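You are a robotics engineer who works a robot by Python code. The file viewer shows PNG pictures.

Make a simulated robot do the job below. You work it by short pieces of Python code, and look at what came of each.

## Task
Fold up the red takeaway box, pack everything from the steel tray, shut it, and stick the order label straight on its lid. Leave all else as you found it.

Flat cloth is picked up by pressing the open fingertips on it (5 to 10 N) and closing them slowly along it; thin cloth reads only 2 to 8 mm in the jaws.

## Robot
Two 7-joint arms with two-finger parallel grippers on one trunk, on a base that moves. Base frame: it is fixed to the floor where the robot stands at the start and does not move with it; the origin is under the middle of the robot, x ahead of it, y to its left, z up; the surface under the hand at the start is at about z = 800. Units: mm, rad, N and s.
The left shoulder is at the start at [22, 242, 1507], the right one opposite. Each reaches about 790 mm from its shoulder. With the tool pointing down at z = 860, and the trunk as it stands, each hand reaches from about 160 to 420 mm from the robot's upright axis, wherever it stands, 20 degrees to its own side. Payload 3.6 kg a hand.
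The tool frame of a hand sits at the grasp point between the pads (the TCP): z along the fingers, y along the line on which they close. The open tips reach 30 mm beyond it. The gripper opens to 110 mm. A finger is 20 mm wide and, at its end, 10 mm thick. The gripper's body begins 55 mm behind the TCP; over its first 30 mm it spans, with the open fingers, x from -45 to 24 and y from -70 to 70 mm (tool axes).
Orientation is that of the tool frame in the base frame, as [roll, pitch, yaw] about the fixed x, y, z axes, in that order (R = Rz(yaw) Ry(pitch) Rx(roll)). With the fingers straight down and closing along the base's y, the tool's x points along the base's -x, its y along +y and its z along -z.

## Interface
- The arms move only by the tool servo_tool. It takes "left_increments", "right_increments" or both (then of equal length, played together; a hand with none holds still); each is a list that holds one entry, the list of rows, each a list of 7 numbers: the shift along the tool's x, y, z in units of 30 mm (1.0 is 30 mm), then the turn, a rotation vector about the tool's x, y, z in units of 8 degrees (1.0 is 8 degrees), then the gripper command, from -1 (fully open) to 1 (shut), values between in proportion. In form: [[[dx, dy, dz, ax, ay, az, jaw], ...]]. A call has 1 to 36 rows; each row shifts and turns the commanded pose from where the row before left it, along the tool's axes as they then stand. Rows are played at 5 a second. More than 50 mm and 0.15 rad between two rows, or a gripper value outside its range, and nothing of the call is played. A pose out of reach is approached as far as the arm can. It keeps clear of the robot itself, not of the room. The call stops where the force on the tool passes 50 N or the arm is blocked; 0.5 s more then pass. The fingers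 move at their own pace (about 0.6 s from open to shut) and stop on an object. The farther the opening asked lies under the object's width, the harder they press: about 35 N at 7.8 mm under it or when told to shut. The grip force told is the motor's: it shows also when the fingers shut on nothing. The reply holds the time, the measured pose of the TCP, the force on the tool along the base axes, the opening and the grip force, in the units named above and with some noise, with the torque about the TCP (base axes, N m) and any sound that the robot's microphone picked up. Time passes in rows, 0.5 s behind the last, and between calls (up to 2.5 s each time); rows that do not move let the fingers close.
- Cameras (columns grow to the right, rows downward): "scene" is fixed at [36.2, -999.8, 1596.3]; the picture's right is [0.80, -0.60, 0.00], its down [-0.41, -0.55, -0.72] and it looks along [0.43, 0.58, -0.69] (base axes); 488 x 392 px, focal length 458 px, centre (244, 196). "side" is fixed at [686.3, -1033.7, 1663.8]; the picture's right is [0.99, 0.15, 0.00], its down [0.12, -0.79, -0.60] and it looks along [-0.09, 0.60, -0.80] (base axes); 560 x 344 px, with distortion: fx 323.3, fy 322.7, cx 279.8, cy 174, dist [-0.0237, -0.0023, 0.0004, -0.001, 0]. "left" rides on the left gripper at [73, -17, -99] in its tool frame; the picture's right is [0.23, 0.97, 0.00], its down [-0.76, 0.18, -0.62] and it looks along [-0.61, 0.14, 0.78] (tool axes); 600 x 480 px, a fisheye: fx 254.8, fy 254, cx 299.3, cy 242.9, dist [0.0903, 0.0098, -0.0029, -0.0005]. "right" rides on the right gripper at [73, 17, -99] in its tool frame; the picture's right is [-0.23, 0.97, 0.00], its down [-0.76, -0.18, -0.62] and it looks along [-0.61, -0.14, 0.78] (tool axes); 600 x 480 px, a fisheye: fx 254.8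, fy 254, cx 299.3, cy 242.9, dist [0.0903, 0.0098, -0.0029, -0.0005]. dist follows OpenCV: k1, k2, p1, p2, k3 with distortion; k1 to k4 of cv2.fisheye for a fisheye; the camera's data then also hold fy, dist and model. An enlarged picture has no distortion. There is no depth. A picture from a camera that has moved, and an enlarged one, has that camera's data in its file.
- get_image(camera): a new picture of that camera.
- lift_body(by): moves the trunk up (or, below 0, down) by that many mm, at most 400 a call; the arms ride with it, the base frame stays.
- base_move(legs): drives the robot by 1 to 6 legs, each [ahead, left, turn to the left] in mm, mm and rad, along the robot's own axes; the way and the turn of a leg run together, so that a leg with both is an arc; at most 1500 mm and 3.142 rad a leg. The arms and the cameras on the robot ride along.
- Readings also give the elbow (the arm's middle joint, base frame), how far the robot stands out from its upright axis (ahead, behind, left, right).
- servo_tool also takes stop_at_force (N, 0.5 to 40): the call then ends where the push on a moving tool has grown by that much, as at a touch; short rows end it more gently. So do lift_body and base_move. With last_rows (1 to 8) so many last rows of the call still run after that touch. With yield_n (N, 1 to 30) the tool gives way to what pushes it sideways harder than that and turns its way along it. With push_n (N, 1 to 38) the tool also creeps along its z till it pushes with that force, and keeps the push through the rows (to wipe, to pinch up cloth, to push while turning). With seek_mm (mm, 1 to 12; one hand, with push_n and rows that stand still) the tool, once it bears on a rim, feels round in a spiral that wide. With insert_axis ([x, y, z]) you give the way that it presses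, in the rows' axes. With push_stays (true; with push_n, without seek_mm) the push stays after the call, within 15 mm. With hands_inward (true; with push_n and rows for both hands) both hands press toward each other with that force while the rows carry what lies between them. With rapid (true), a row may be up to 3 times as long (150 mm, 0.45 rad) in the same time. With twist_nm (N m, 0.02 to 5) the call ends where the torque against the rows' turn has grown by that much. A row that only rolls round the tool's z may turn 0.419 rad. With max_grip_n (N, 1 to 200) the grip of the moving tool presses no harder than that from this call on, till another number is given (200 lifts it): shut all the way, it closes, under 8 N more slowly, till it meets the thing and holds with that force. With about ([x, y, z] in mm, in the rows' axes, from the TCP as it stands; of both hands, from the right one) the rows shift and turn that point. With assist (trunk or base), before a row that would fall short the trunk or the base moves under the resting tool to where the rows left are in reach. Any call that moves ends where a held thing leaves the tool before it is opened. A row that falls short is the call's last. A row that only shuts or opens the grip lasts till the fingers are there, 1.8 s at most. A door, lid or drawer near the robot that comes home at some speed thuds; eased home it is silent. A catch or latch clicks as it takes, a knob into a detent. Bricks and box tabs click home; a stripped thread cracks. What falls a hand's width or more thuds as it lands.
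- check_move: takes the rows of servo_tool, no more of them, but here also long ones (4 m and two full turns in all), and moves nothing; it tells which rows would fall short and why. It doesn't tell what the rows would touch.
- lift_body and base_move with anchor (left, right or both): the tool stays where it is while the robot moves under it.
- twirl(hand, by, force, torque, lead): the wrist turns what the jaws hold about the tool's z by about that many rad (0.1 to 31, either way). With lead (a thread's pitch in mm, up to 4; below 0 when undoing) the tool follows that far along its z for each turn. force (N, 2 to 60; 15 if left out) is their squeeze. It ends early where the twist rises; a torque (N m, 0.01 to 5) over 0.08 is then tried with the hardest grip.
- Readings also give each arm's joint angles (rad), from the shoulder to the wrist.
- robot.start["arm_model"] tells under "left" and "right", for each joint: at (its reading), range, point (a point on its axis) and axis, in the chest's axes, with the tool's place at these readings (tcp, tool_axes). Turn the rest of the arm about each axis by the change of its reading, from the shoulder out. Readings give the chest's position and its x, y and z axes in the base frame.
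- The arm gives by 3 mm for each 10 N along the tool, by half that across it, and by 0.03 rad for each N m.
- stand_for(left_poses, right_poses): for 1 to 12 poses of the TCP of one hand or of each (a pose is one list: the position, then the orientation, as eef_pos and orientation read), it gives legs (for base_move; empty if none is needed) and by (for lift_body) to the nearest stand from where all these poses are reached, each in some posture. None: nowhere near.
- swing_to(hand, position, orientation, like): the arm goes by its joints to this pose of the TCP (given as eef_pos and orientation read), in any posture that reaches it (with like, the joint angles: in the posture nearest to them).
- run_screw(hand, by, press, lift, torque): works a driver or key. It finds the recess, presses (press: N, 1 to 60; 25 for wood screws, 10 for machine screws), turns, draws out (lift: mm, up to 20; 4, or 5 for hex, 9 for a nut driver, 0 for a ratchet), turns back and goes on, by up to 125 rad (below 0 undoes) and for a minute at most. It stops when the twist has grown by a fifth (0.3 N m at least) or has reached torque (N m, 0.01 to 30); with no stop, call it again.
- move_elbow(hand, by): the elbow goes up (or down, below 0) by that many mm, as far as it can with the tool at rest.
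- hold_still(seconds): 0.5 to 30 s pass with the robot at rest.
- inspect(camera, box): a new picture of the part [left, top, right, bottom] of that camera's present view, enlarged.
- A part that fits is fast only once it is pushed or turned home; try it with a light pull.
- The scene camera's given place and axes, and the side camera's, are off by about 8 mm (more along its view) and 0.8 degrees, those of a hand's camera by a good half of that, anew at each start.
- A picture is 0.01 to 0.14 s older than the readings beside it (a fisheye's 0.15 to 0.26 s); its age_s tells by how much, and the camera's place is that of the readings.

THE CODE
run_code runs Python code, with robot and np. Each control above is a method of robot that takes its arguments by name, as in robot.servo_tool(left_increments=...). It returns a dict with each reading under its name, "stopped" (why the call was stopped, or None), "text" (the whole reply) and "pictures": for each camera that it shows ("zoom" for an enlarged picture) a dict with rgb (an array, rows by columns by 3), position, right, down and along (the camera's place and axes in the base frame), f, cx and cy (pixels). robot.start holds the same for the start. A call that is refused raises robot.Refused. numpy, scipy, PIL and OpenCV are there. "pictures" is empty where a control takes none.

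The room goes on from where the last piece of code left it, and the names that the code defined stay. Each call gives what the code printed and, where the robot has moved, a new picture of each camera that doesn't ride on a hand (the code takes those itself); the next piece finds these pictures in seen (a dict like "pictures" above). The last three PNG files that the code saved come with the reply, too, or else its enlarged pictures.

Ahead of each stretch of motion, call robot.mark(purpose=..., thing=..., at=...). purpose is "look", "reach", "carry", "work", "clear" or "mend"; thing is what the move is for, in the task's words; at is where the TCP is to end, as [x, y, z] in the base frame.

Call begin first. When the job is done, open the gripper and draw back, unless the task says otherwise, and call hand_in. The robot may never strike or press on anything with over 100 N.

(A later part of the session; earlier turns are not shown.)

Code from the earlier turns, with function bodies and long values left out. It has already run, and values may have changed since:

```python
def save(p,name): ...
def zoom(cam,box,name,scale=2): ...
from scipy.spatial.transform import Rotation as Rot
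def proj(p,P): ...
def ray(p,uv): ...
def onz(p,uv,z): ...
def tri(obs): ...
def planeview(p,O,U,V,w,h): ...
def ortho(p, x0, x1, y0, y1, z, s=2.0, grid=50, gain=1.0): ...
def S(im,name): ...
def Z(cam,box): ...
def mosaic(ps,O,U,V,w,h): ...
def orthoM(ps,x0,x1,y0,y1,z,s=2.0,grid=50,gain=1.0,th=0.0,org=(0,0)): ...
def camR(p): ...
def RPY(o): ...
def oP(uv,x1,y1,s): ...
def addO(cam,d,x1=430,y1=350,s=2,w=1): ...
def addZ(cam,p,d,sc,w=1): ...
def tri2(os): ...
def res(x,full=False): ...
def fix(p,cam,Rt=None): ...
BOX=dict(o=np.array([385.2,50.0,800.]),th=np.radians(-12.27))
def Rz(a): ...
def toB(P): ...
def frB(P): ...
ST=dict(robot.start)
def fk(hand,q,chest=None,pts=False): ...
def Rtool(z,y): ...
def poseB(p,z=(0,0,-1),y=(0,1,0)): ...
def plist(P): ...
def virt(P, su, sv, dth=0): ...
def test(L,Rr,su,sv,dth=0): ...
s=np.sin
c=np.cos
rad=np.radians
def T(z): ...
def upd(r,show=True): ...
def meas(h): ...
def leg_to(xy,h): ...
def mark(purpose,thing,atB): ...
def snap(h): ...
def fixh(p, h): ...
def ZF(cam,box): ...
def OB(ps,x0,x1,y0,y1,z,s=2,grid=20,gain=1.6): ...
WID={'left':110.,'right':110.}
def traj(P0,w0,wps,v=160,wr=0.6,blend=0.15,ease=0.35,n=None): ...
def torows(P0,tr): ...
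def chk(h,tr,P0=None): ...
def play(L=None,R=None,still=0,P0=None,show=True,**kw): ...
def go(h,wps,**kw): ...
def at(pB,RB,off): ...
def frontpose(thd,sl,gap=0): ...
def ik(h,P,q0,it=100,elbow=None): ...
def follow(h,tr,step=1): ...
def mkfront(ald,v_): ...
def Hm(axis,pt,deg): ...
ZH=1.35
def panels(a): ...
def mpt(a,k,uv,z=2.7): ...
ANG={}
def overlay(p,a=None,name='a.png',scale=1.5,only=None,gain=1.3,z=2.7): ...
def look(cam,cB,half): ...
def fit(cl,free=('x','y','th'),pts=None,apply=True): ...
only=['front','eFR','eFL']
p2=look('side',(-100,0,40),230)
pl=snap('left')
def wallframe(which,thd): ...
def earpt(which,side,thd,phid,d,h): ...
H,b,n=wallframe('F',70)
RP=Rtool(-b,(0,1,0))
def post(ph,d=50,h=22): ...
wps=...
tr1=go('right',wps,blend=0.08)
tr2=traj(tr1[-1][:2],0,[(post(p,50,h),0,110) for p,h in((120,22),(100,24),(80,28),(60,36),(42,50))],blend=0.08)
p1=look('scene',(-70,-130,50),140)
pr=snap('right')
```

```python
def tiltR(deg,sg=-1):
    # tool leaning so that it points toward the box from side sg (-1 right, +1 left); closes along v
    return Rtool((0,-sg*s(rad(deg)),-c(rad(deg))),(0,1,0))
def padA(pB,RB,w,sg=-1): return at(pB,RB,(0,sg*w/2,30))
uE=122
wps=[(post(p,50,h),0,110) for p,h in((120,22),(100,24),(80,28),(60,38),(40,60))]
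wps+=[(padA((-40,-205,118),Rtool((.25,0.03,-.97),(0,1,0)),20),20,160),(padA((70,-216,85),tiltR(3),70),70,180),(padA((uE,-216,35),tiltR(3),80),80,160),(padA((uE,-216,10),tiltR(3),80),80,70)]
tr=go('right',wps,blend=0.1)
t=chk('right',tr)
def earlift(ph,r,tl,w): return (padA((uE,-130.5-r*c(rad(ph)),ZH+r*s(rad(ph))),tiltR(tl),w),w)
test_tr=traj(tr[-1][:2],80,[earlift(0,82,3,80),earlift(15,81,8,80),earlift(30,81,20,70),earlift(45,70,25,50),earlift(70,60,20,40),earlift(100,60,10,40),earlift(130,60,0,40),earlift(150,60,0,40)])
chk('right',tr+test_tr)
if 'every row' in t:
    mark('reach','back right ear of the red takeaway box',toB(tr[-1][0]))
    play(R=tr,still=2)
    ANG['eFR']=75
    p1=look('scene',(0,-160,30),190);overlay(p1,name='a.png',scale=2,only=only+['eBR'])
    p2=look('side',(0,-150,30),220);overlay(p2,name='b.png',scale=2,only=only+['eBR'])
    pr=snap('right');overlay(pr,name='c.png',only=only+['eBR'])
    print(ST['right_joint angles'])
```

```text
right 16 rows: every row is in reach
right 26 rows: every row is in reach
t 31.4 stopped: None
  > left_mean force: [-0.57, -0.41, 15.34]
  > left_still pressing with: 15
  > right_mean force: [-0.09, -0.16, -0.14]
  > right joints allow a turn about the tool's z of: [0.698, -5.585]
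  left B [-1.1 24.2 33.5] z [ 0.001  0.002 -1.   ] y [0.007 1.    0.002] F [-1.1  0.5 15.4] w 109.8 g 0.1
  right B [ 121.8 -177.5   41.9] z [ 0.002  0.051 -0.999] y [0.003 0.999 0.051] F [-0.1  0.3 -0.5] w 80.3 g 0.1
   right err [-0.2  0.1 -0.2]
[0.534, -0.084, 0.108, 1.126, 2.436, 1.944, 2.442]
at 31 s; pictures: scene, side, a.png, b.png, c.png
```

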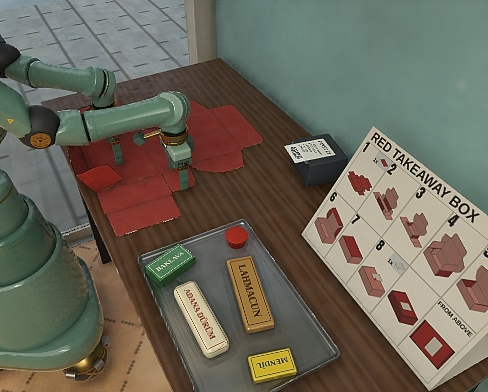

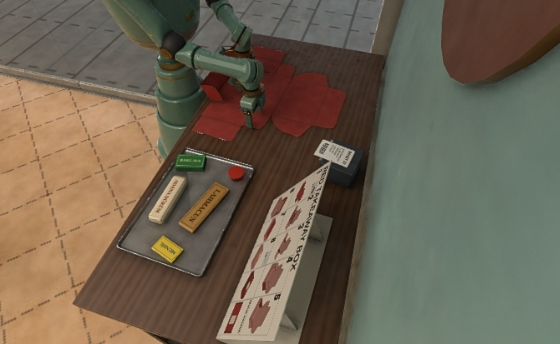

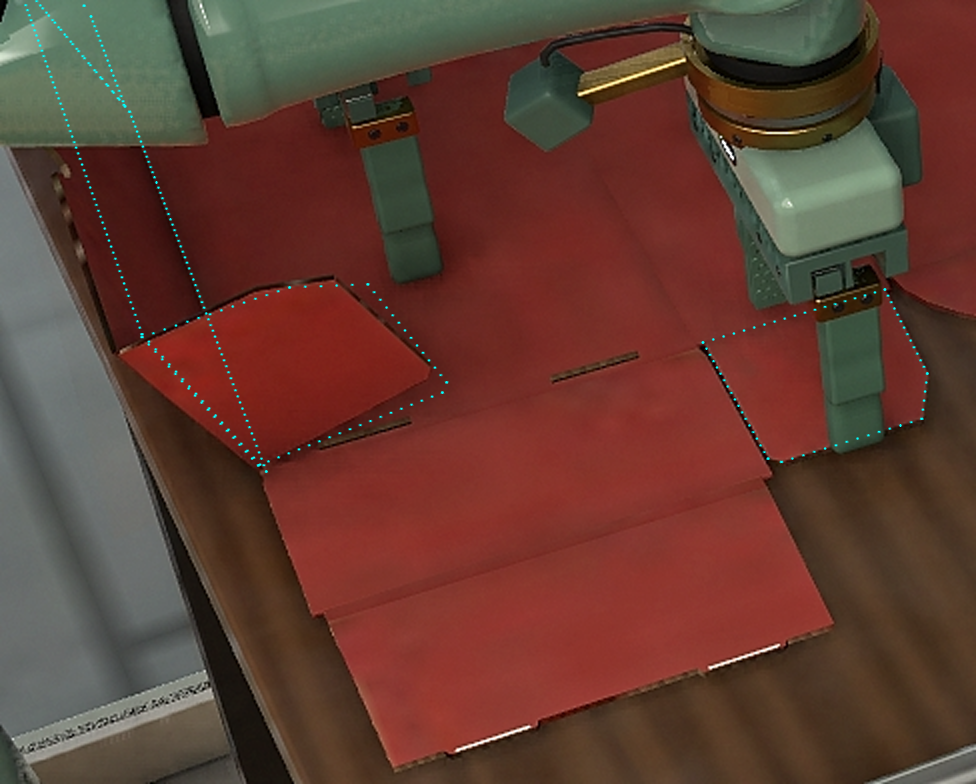

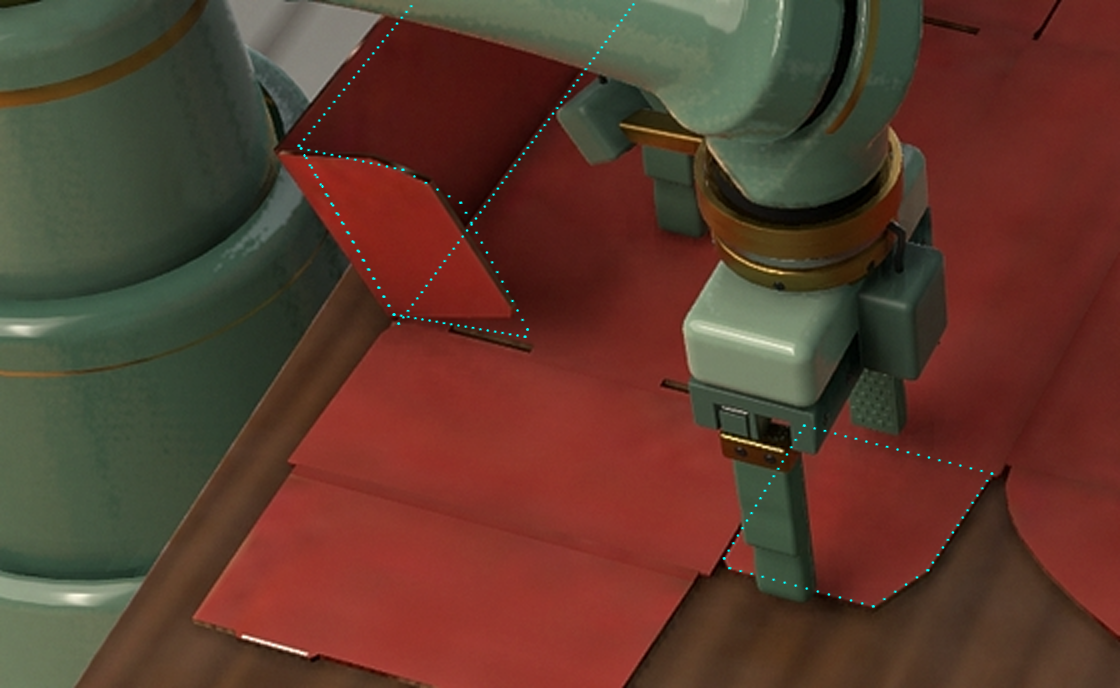

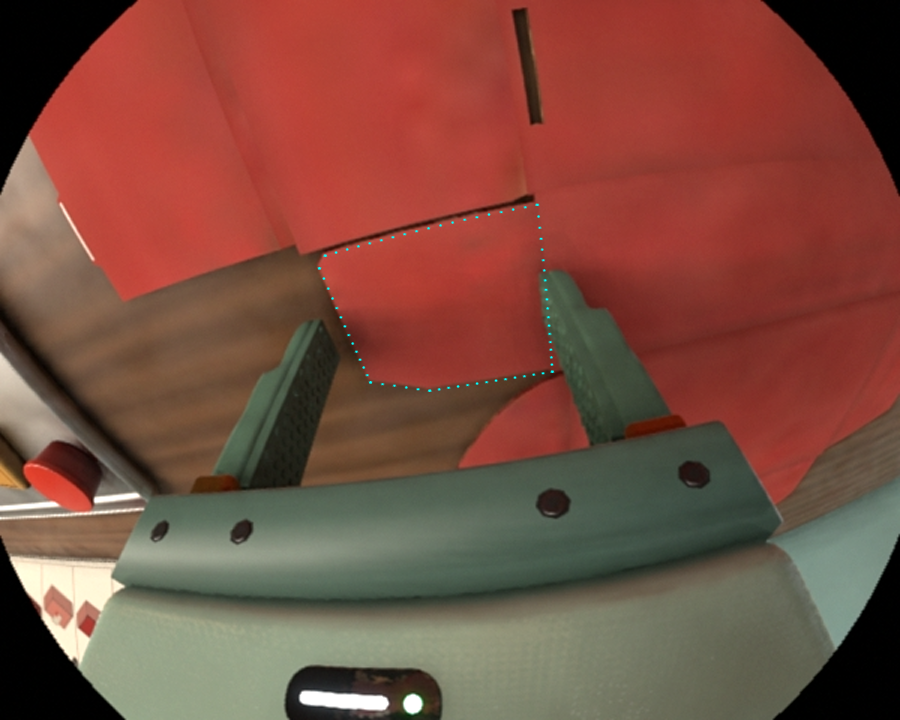

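```python
fit([(p1,2,'eFR',(-167,-130.5,0),(120,353)),(p1,2,'eFR',(-151,-212,0),(334,282)),(p1,2,'eFR',(-93.5,-212,0),(429,371)),
     (p2,2,'eFR',(-167,-130.5,0),(281,153)),(p2,2,'eFR',(-151,-212,0),(426,182)),(p2,2,'eFR',(-93.5,-212,0),(510,309))],free=('front','eFR'))
def padpos(h,sg,w=None):
    P=meas(h); w=ST[h+'_grip_width'] if w is None else w
    return toB(P[0]+P[1]@np.array([0,sg*w/2,30]))
tr=go('right',[(padA((uE,-214.3,-2),tiltR(3),80),80,20)],ease=0)
mark('reach','back right ear of the red takeaway box',toB(padA((uE,-214,0),tiltR(3),80)[0]))
play(R=tr,stop_at_force=2.5)
print(padpos('right',-1))
pz=ZF('right',[170,170,290,266]);overlay(pz,name='a.png',only=['eBR'])
```

```text
fit {'front': 63.01, 'eFR': 76.13} res [1.6 0.1 0.5 1.9 1.5 0.8]
t 32.8 stopped: stopped in row 3 (right hand): the force on the tool changed by as much as was asked; the commanded pose now lies on the row's line, as far along as the tool got
  > left_still pressing with: 15
  > right joints allow a turn about the tool's z of: [0.698, -5.585]
  > stopped in row 3 (right hand): the force on the tool changed by as much as was asked; the commanded pose now lies on the row's line, as far along as the tool got
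  left B [-1.1 24.2 33.5] z [ 0.003  0.002 -1.   ] y [0.007 1.    0.002] F [-0.2 -0.1 15.5] w 109.8 g 0.1
  right B [ 122.2 -175.5   31.8] z [ 0.004  0.052 -0.999] y [-0.005  0.999  0.052] F [-0.  -0.4  0.4] w 80.3 g 0.1
   right err [0.2 0.4 1.7]
[ 122.474 -214.032   -0.23 ]
at 33 s; pictures: scene, side, a.png
```

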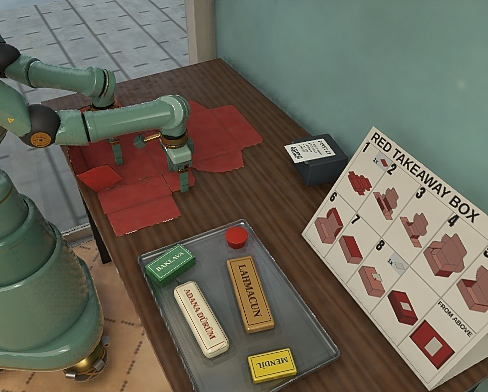

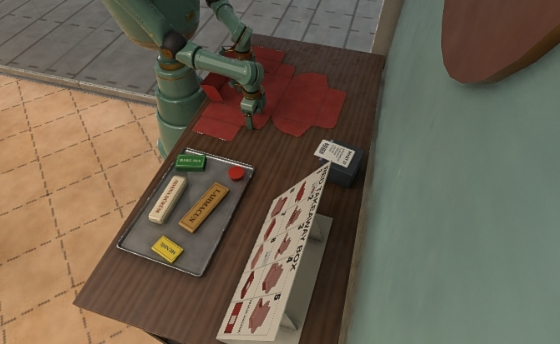

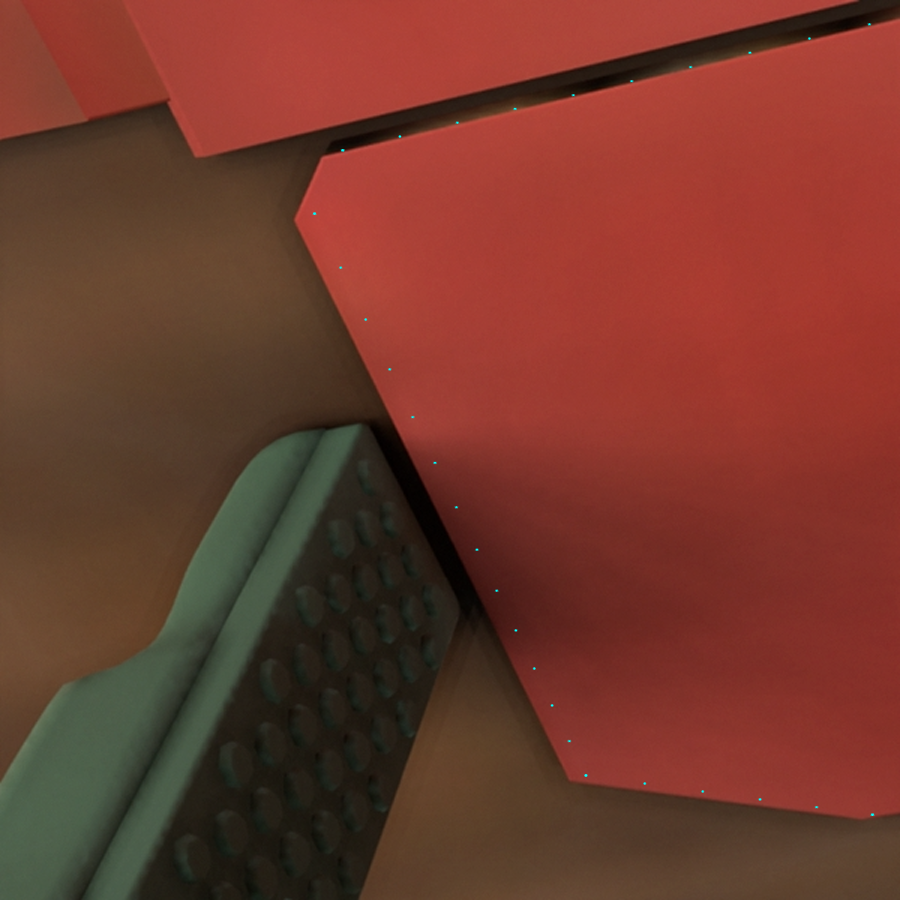

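```python
def rel(h,steps,w=None):
    """relative steps in box axes from the measured pose, no turn"""
    P=meas(h);p=P[0].copy();out=[]
    for d in steps:
        p=p+Rz(BOX['th'])@np.asarray(d,float);out.append((p.copy(),P[1],WID[h] if w is None else w))
    return out
mark('work','lift the back right ear of the red takeaway box',(uE,-170,45))
play(R=rel('right',[(0,1.2,0.1),(0,1.0,0)]),still=3)
print(padpos('right',-1))
```

```text
t 33.8 stopped: None
  > left_mean force: [-0.4, -0.09, 14.92]
  > left_still pressing with: 15
  > right_mean force: [-0.31, -0.65, 0.02]
  > right joints allow a turn about the tool's z of: [0.698, -5.585]
  left B [-1.1 24.2 33.5] z [ 0.001  0.002 -1.   ] y [0.007 1.    0.002] F [-1.2 -0.  14.8] w 109.8 g 0.1
  right B [ 122.7 -172.6   31.7] z [ 0.004  0.049 -0.999] y [-0.006  0.999  0.049] F [-0.  -2.8  0.1] w 80.1 g 0.8
   right err [ 0.5  0.7 -0.2]
[ 123.051 -211.163   -0.21 ]
at 34 s; pictures: scene, side
```

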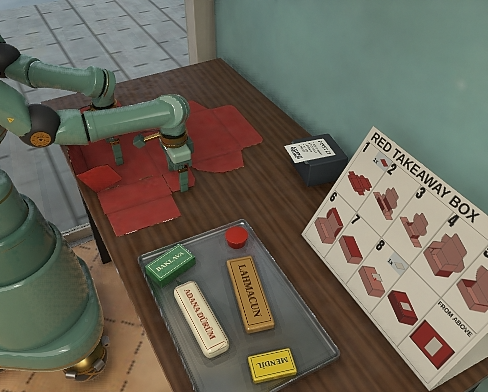

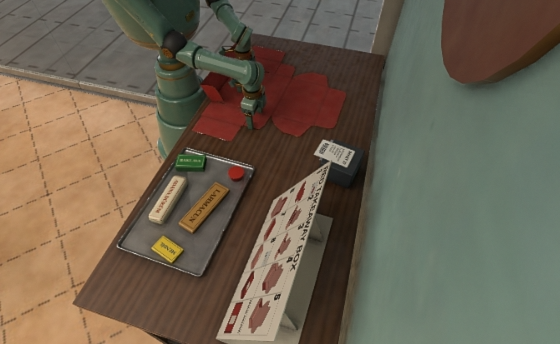

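```python
def arcsteps(r,angs,extra,sg=1):
    out=[];pv=0;pz=0
    for a,e in zip(angs,extra):
        v=r*(1-c(rad(a)))+e; z=r*s(rad(a)); out.append((0,sg*(v-pv),z-pz));pv,pz=v,z
    return out
play(R=rel('right',arcsteps(81.5,[0,1.5,4,7,10.5,14,18,22],[0.7,0.8,0.9,1,1.1,1.2,1.3,1.4])),still=3)
print(padpos('right',-1))
ANG['eBR']=21
pr=snap('right');overlay(pr,name='a.png',only=['eBR'])
p2=look('side',(120,-180,20),130);overlay(p2,name='b.png',scale=1.5,only=['eBR'])
```

```text
t 36.1 stopped: None
  > left_mean force: [-0.59, -0.3, 15.07]
  > left_still pressing with: 15
  > right_mean force: [-0.16, 0.46, -0.02]
  > right joints allow a turn about the tool's z of: [0.698, -5.76]
  left B [-1.1 24.2 33.5] z [ 0.001  0.002 -1.   ] y [0.007 1.    0.002] F [-0.4 -0.9 15. ] w 109.8 g 0.1
  right B [ 121.2 -166.2   63.1] z [ 0.001  0.059 -0.998] y [-0.005  0.998  0.059] F [ 0.2 -0.5 -0.2] w 80.1 g 0.0
   right err [-1.5 -0.9  0.9]
[ 121.441 -204.415   30.806]
at 36 s; pictures: scene, side, a.png, b.png
```

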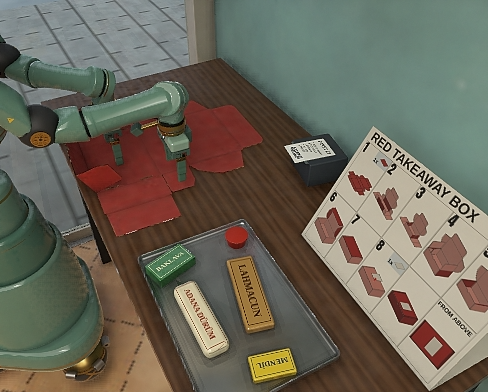

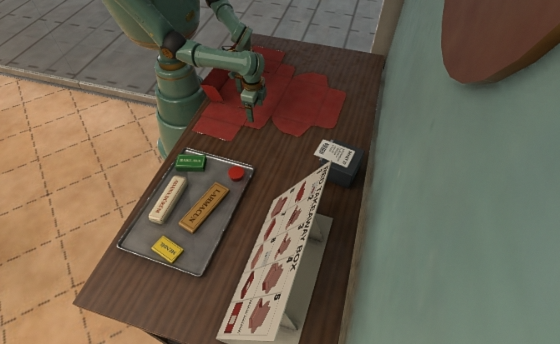

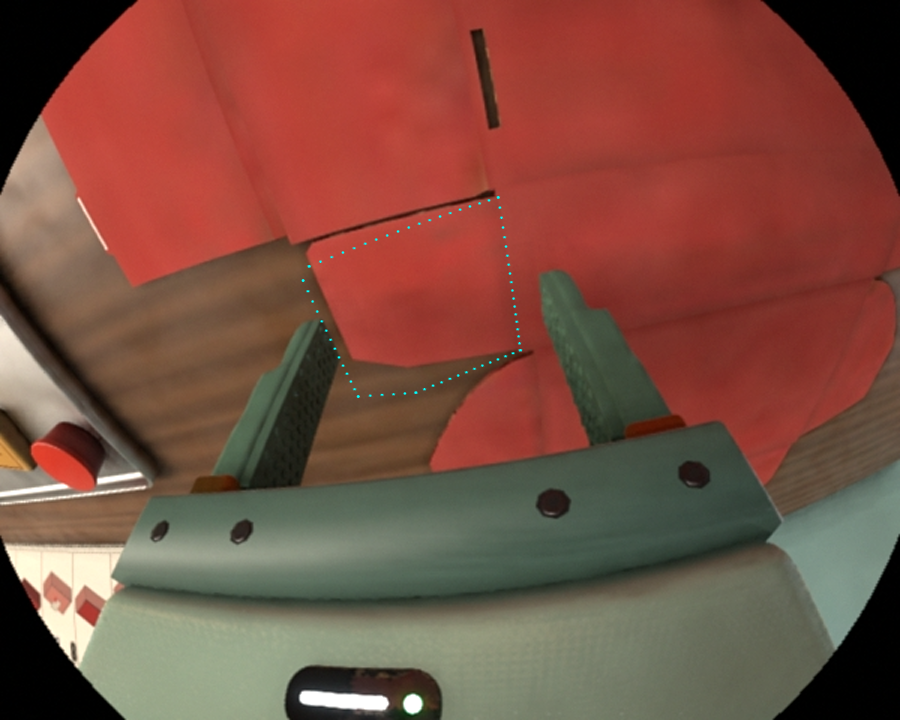

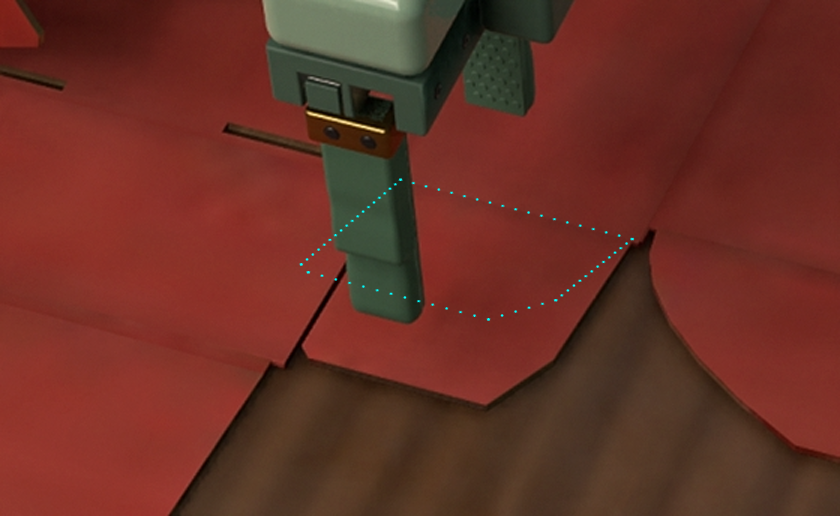

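```python
mark('mend','back right ear of the red takeaway box',toB(padA((uE,-210,0),tiltR(3),80)[0]))
tr=go('right',[(padA((uE,-214,14),tiltR(3),80),80,70),(padA((uE,-214,5),tiltR(3),80),80,40)],blend=0.05)
play(R=tr,show=False)
play(R=go('right',[(padA((uE,-213.3,-2),tiltR(3),80),80,20)],ease=0),stop_at_force=2.5,show=False)
print(padpos('right',-1))
d=-208.5-padpos('right',-1)[1]
play(R=rel('right',[(0,d/3,0.1),(0,d/3,0),(0,d/3,0)]),still=5)
print(padpos('right',-1))
pz=ZF('right',[170,170,290,266]);overlay(pz,name='a.png',only=['eBR'])
p2=look('side',(120,-180,20),100);overlay(p2,dict(ANG,eBR=0),name='b.png',scale=1.5,only=['eBR'])
```

```text
[ 120.943 -213.962   -0.107]
t 40.3 stopped: None
  > left_mean force: [0.05, 0.52, 14.9]
  > left_still pressing with: 15
  > right_mean force: [-1.78, -3.62, -0.13]
  > right joints allow a turn about the tool's z of: [0.698, -5.76]
  left B [-1.  24.3 33.5] z [ 0.003  0.002 -1.   ] y [0.007 1.    0.002] F [-1.   1.2 15.4] w 109.8 g 0.1
  right B [ 121.2 -171.9   31.6] z [ 0.002  0.044 -0.999] y [0.002 0.999 0.044] F [-0.7 -3.3 -0.3] w 80.6 g 1.7
   right err [-0.  -1.9 -0.3]
[ 121.243 -210.852   -0.128]
at 40 s; pictures: scene, side, a.png, b.png
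```

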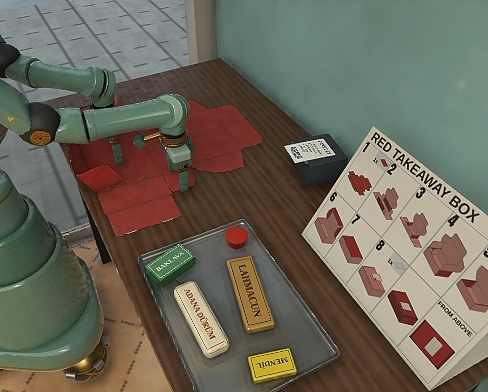

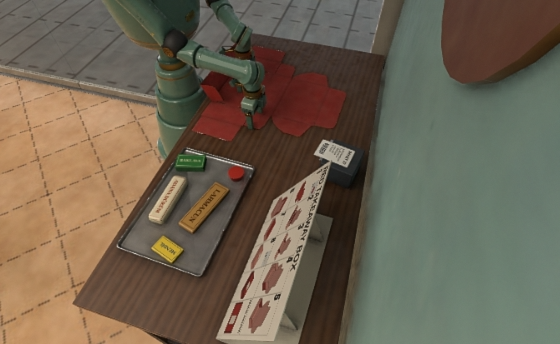

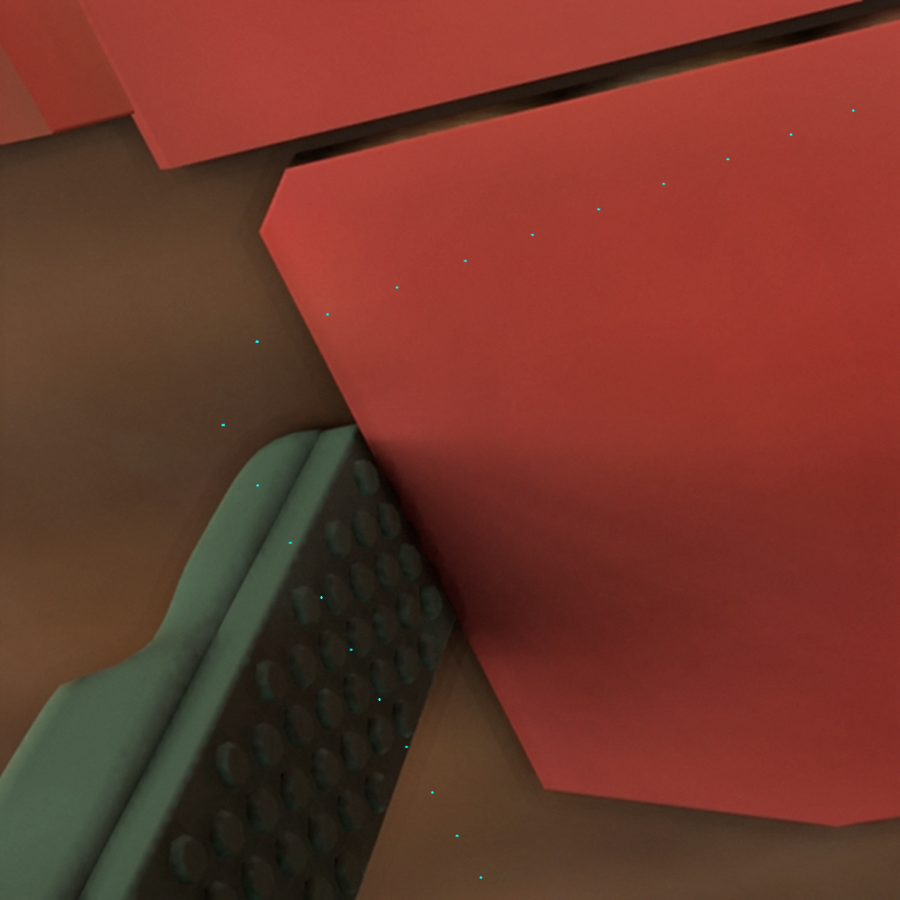

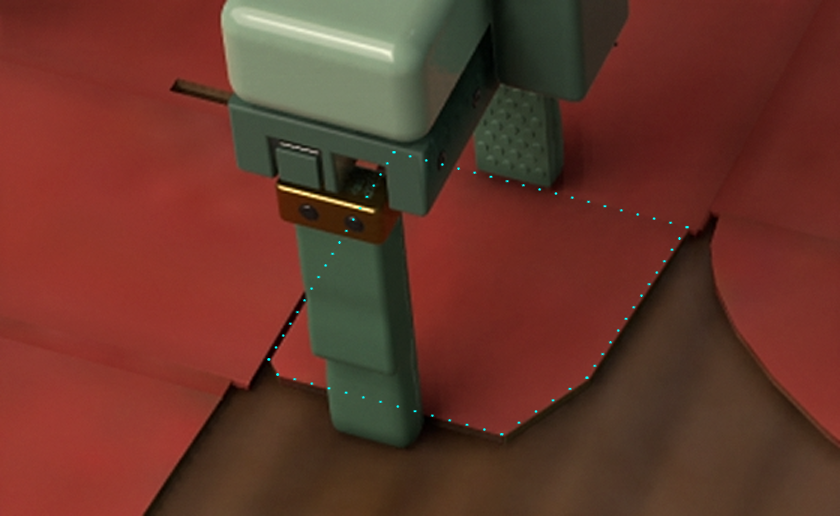

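```python
mark('work','lift the back right ear of the red takeaway box',(uE,-170,45))
play(R=rel('right',arcsteps(81.5,[1,2.5,4.5,7],[0.3,0.5,0.7,0.8])),still=3)
print(padpos('right',-1))
p2=look('side',(120,-180,20),100);overlay(p2,dict(ANG,eBR=7),name='b.png',scale=1.5,only=['eBR'])
```

```text
t 41.8 stopped: None
  > left_mean force: [-0.53, 1.07, 15.07]
  > left_still pressing with: 15
  > right_mean force: [-2.2, -4.28, 0.26]
  > right joints allow a turn about the tool's z of: [0.698, -5.76]
  left B [-0.9 24.4 33.5] z [ 0.003  0.002 -1.   ] y [0.006 1.    0.002] F [-0.2  1.4 14.2] w 109.8 g 0.0
  right B [ 122.1 -171.8   40.9] z [ 0.004  0.039 -0.999] y [0.001 0.999 0.039] F [-1.6 -5.   0.6] w 80.9 g 2.3
   right err [ 0.9 -1.3 -0.6]
[ 122.246 -211.079    9.362]
at 42 s; pictures: scene, side, b.png
```

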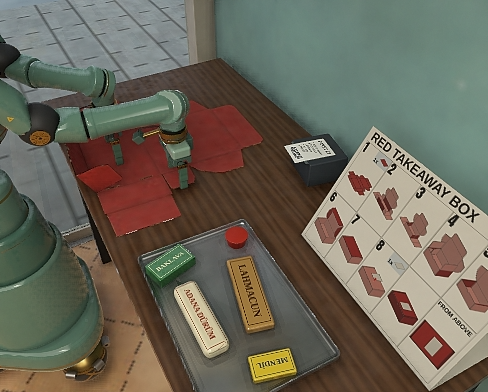

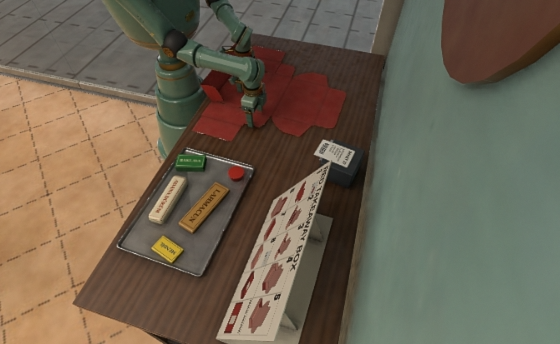

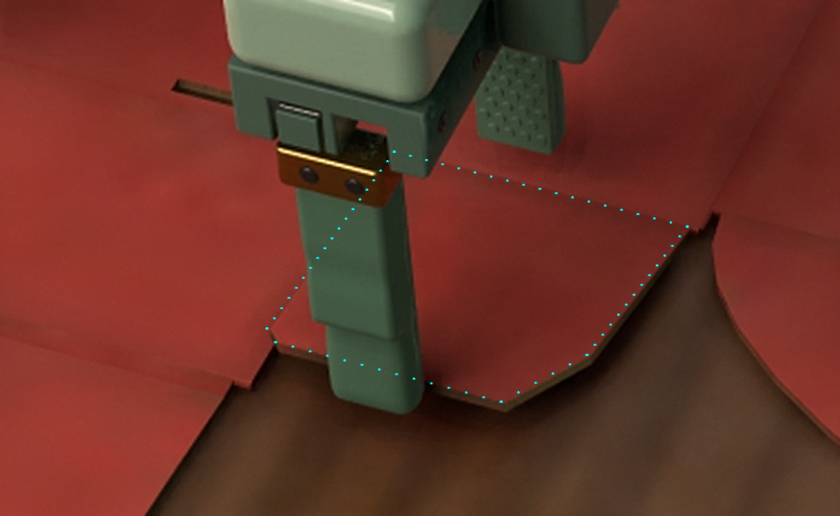

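```python
def earlift(ph,r,tl,w,u=uE,sg=-1,sp=None):
    out=(padA((u,sg*(130.5+r*c(rad(ph))),ZH+r*s(rad(ph))),tiltR(tl,sg),w,sg),w)
    return out+((sp,) if sp else ())
wps=[earlift(p,r,tl,w,u,sp=sp) for p,r,tl,w,u,sp in((10,81,4,80,122,45),(16,81,7,80,122,45),(22,81,11,80,122,50),(28,81,15,80,122,50),(35,81,20,80,122,55),(42,80,24,78,122,60),(50,74,24,72,123,70),(60,66,22,64,126,80),(75,61,18,56,130,90),(90,60,13,48,134,90),(105,60,9,44,138,90),(120,60,5,42,141,90),(135,60,2,42,142,90),(149,60,0,42,142,80))]
tr=go('right',wps,blend=0.05,wr=0.5)
t=chk('right',tr)
if 'every row' in t:
    mark('work','fold in the back right ear of the red takeaway box',toB(tr[-1][0]))
    play(R=tr,still=2)
    print(padpos('right',-1))
    ANG['eBR']=150
    pr=snap('right');overlay(pr,name='a.png',only=['eBR'])
    p2=look('side',(80,-120,40),200);overlay(p2,name='b.png',scale=1.5,only=['eBR','eFR','back'])
```

```text
right 15 rows: every row is in reach
t 45.3 stopped: None
  > left_mean force: [-0.45, -0.35, 14.79]
  > left_still pressing with: 15
  > right_mean force: [-0.07, 0.08, 0.42]
  > right joints allow a turn about the tool's z of: [0.175, -5.934]
  left B [-0.9 24.4 33.5] z [ 0.003  0.002 -1.   ] y [0.006 1.    0.002] F [-0.8 -0.2 14.6] w 109.8 g 0.1
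  right B [141.5 -54.2  64.5] z [-0.001  0.015 -1.   ] y [0.001 1.    0.015] F [-0.4  0.2  0.7] w 42.0 g 0.1
   right err [-0.5  3.9  2.2]
[141.416 -74.755  34.197]
at 45 s; pictures: scene, side, a.png, b.png
```

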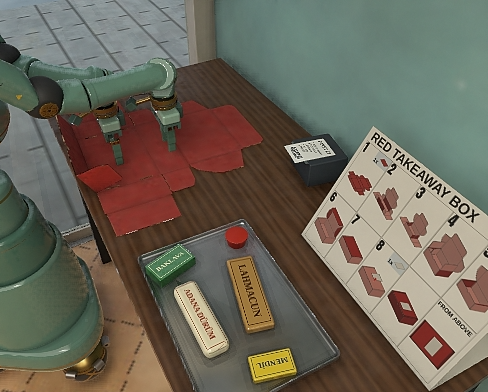

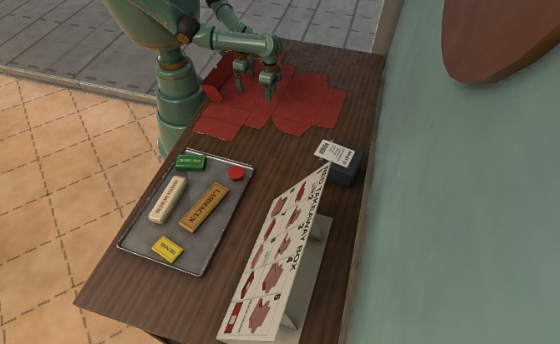

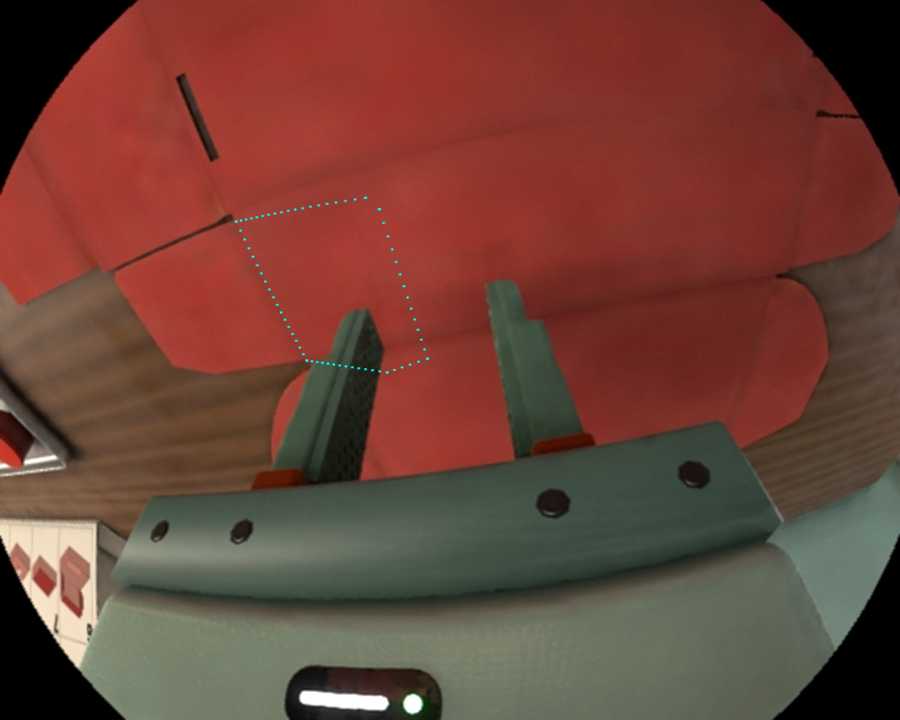

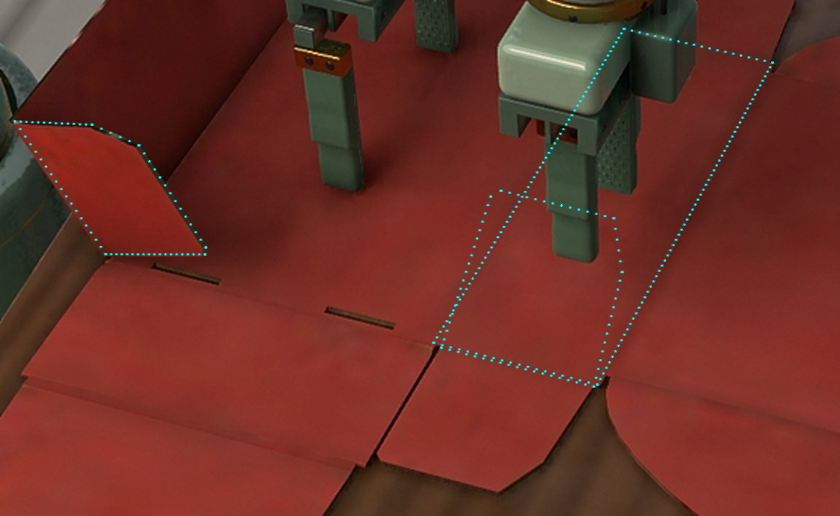

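```python
def walkR(tilt,twist,yaw,sg=-1):
    # yaw>0: the pad's far corner leads; twist>0: tool points ahead, near corner dips
    return Rz(-sg*rad(yaw))@Rot.from_euler('y',-rad(twist)).as_matrix()@tiltR(tilt,sg)
def cornerP(pB,RB,w,sg=-1,x=-10): return at(pB,RB,(x,sg*w/2,30))
def cornerpos(h,sg,x=-10):
    P=meas(h); return toB(P[0]+P[1]@np.array([x,sg*ST[h+'_grip_width']/2,30]))
uC=136;R1=walkR(3,-2,8)
print(R1[:,2],R1[:,1],toB(cornerP((uC,-211,0),R1,80)[0]+Rz(BOX['th'])@R1@np.array([10,-40,30])))
tr=go('right',[(cornerP((uC,-170,32),R1,80),80,150),(cornerP((uC,-213,20),R1,80),80,120),(cornerP((uC,-214,6),R1,80),80,50)],blend=0.08)
mark('mend','back right ear of the red takeaway box',toB(cornerP((uC,-212,0),R1,80)[0]))
play(R=tr,show=False); print(cornerpos('right',-1))
play(R=go('right',[(cornerP((uC,-213.5,-2),R1,80),80,20)],ease=0),stop_at_force=2.5)
print(cornerpos('right',-1),cornerpos('right',-1,10))
pz=ZF('right',[170,170,290,266]);overlay(pz,dict(ANG,eBR=0),name='a.png',only=['eBR'])
```

```text
[-0.042  0.047 -0.998] [-0.137  0.989  0.052] [ 116.207 -213.782    0.698]
[ 135.952 -214.861    7.447]
t 48.9 stopped: stopped in row 3 (right hand): the force on the tool changed by as much as was asked; the commanded pose now lies on the row's line, as far along as the tool got
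  > left_still pressing with: 15
  > right joints allow a turn about the tool's z of: [0.873, -5.585]
  > stopped in row 3 (right hand): the force on the tool changed by as much as was asked; the commanded pose now lies on the row's line, as far along as the tool got
  left B [-0.9 24.4 33.5] z [ 0.003  0.002 -1.   ] y [0.006 1.    0.002] F [-1.   1.1 15.8] w 109.8 g 0.0
  right B [ 122.1 -177.3   32.4] z [-0.043  0.041 -0.998] y [-0.136  0.99   0.047] F [ 0.5 -0.9  0. ] w 80.1 g 0.1
   right err [ 0.3 -0.6  2. ]
[ 136.201 -214.352    0.219] [ 116.406 -217.108    0.959]
at 49 s; pictures: scene, side, a.png
```

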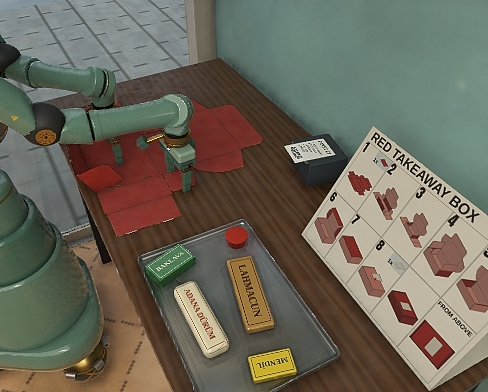

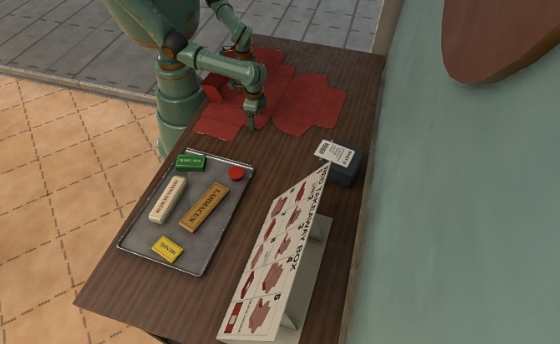

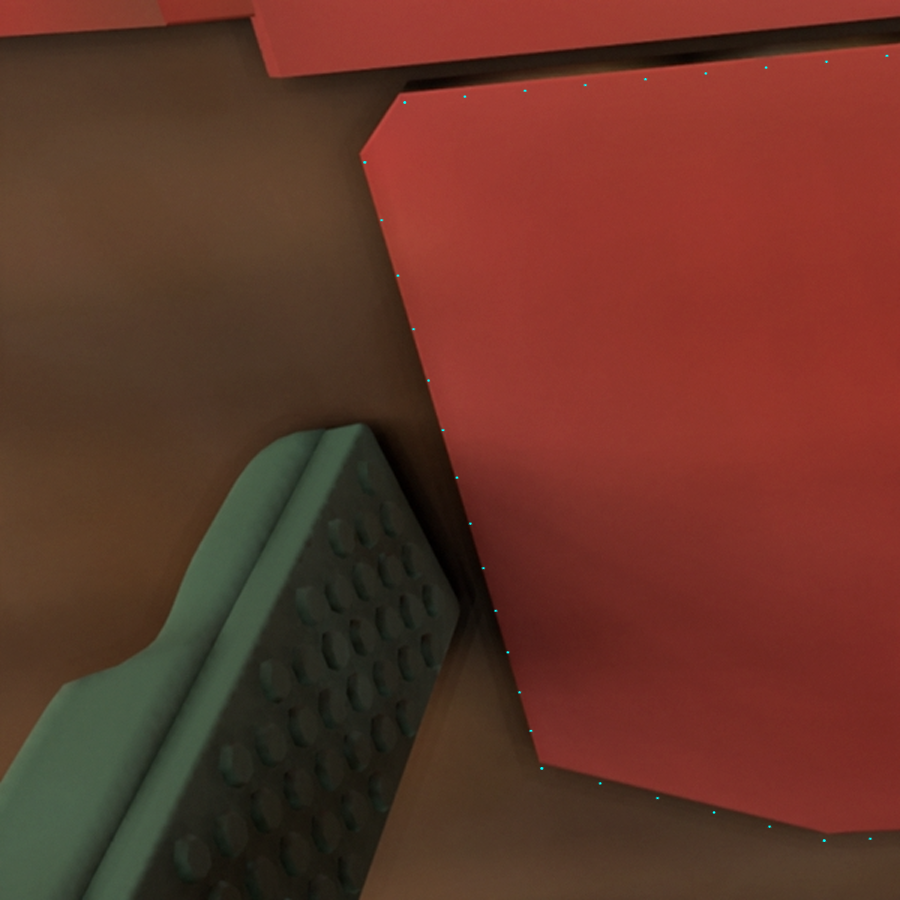

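```python
def walk_rows(h,sg,vhinge,vedge,uC,pre=4.0,lift=13,w=80,z0=None,tw=20):
    c0=cornerpos(h,sg); r=abs(vedge-vhinge); z0=c0[2]-0.2 if z0 is None else z0; out=[]
    def P(z,tilt,twist,yaw,pre,v=None):
        vv=vhinge+sg*(np.sqrt(r*r-z*z)-pre) if v is None else v
        return cornerP((uC,vv,z0+z),walkR(tilt,twist,yaw,sg),w,sg)+(w,)
    v1=vedge-sg*pre
    for k in (.4,.8,1): out.append(P(0,3,-2,8,pre,c0[1]+(v1-c0[1])*k))
    out.append(out[-1])
    for z in (2,6,10): out.append(P(z*lift/13,3,-2,8,pre))
    for z,t in ((12,2),(13,8),(13,14),(13.5,18),(14,20)): out.append(P(z*lift/13,3,t*tw/20,8,pre))
    for z,y,p in ((14.5,5,0),(15,2,0),(16,-1,-.3),(17,-3,-.8)): out.append(P(z*lift/13,3,tw,y,pre+p))
    return out
tr=walk_rows('right',-1,-130.5,-210.9,uC)
mark('work','lift the back right ear of the red takeaway box',toB(tr[-1][0]))
play(R=tr,still=3)
print(cornerpos('right',-1),cornerpos('right',-1,10))
ANG['eBR']=12
pz=ZF('right',[170,170,290,266]);overlay(pz,name='a.png',only=['eBR'])
p2=look('side',(120,-180,20),100);overlay(p2,name='b.png',scale=1.5,only=['eBR'])
```

```text
t 52.8 stopped: None
  > left_mean force: [-0.3, 0.82, 15.27]
  > left_still pressing with: 15
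  > right_mean force: [-0.01, -0.37, 0.26]
  > right joints allow a turn about the tool's z of: [0.0, -5.934]
  left B [-1.3 24.4 33.5] z [ 0.003  0.002 -1.   ] y [0.007 1.    0.002] F [-1.2  0.9 15.3] w 109.9 g 0.1
  right B [ 117.7 -165.3   44. ] z [ 0.347  0.04  -0.937] y [0.032 0.998 0.054] F [ 0.8 -0.4  0.3] w 80.1 g 0.1
   right err [-0.   1.2  0.3]
[ 136.156 -204.547   17.17 ] [ 117.408 -203.577   10.274]
at 53 s; pictures: scene, side, a.png, b.png
```

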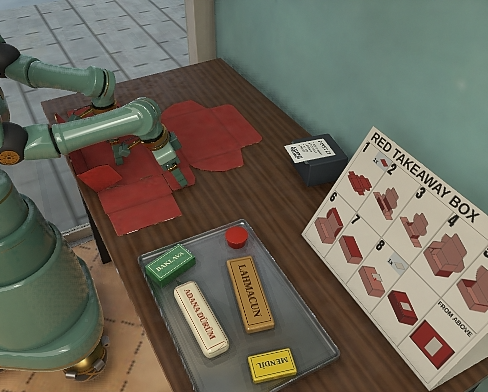

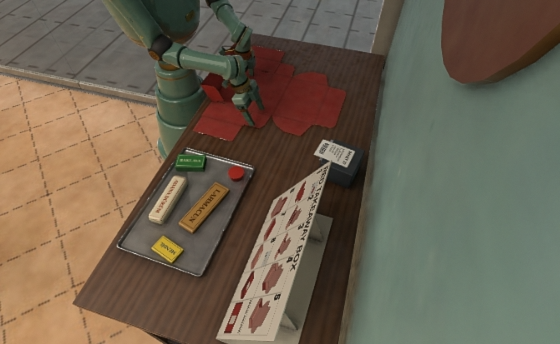

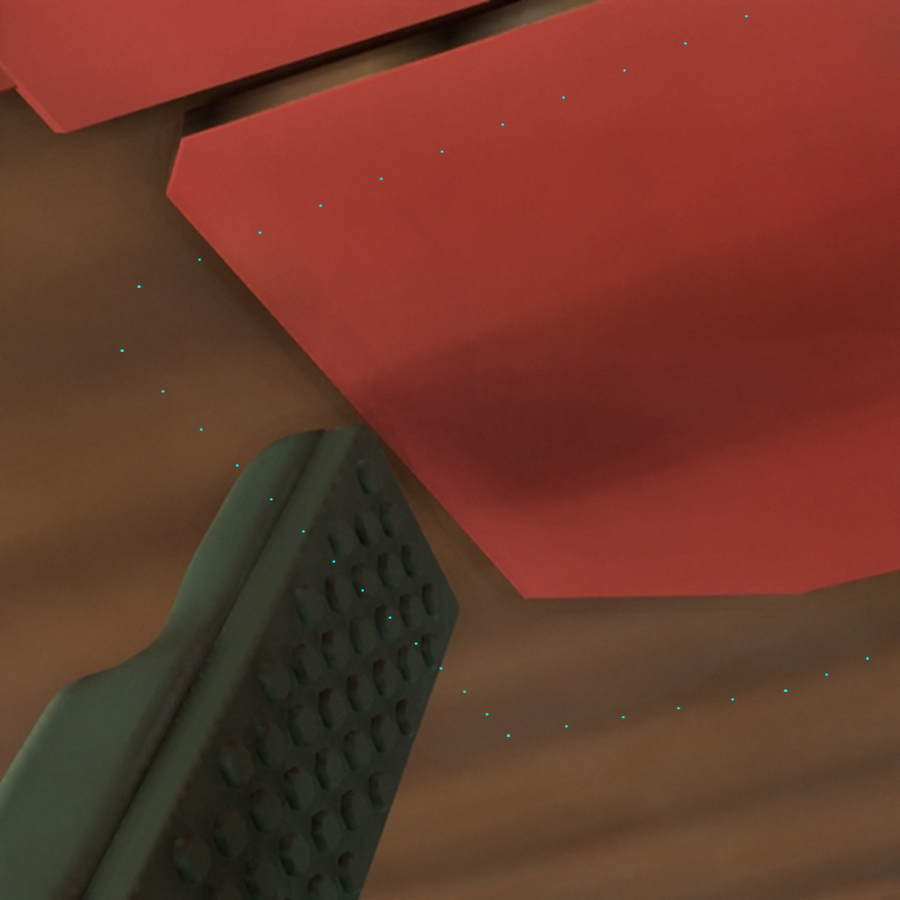

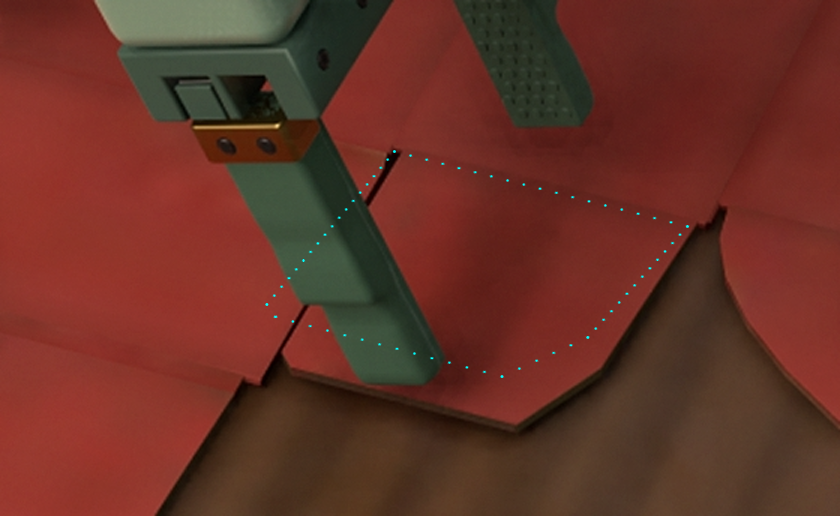

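```python
ANG['eBR']=0
p1=look('scene',(0,-40,0),260);overlay(p1,name='a.png',scale=2,only=[])
p2=look('side',(60,0,0),420);overlay(p2,name='b.png',scale=2,only=[])
print(ST['left_joint angles'],ST['right_joint angles'])
```

```text
[0.415, -0.138, -0.791, 1.269, 0.808, -1.977, 1.449] [0.286, -0.134, 0.094, 1.452, 2.595, 1.573, 2.625]
at 53 s; pictures: a.png, b.png
```

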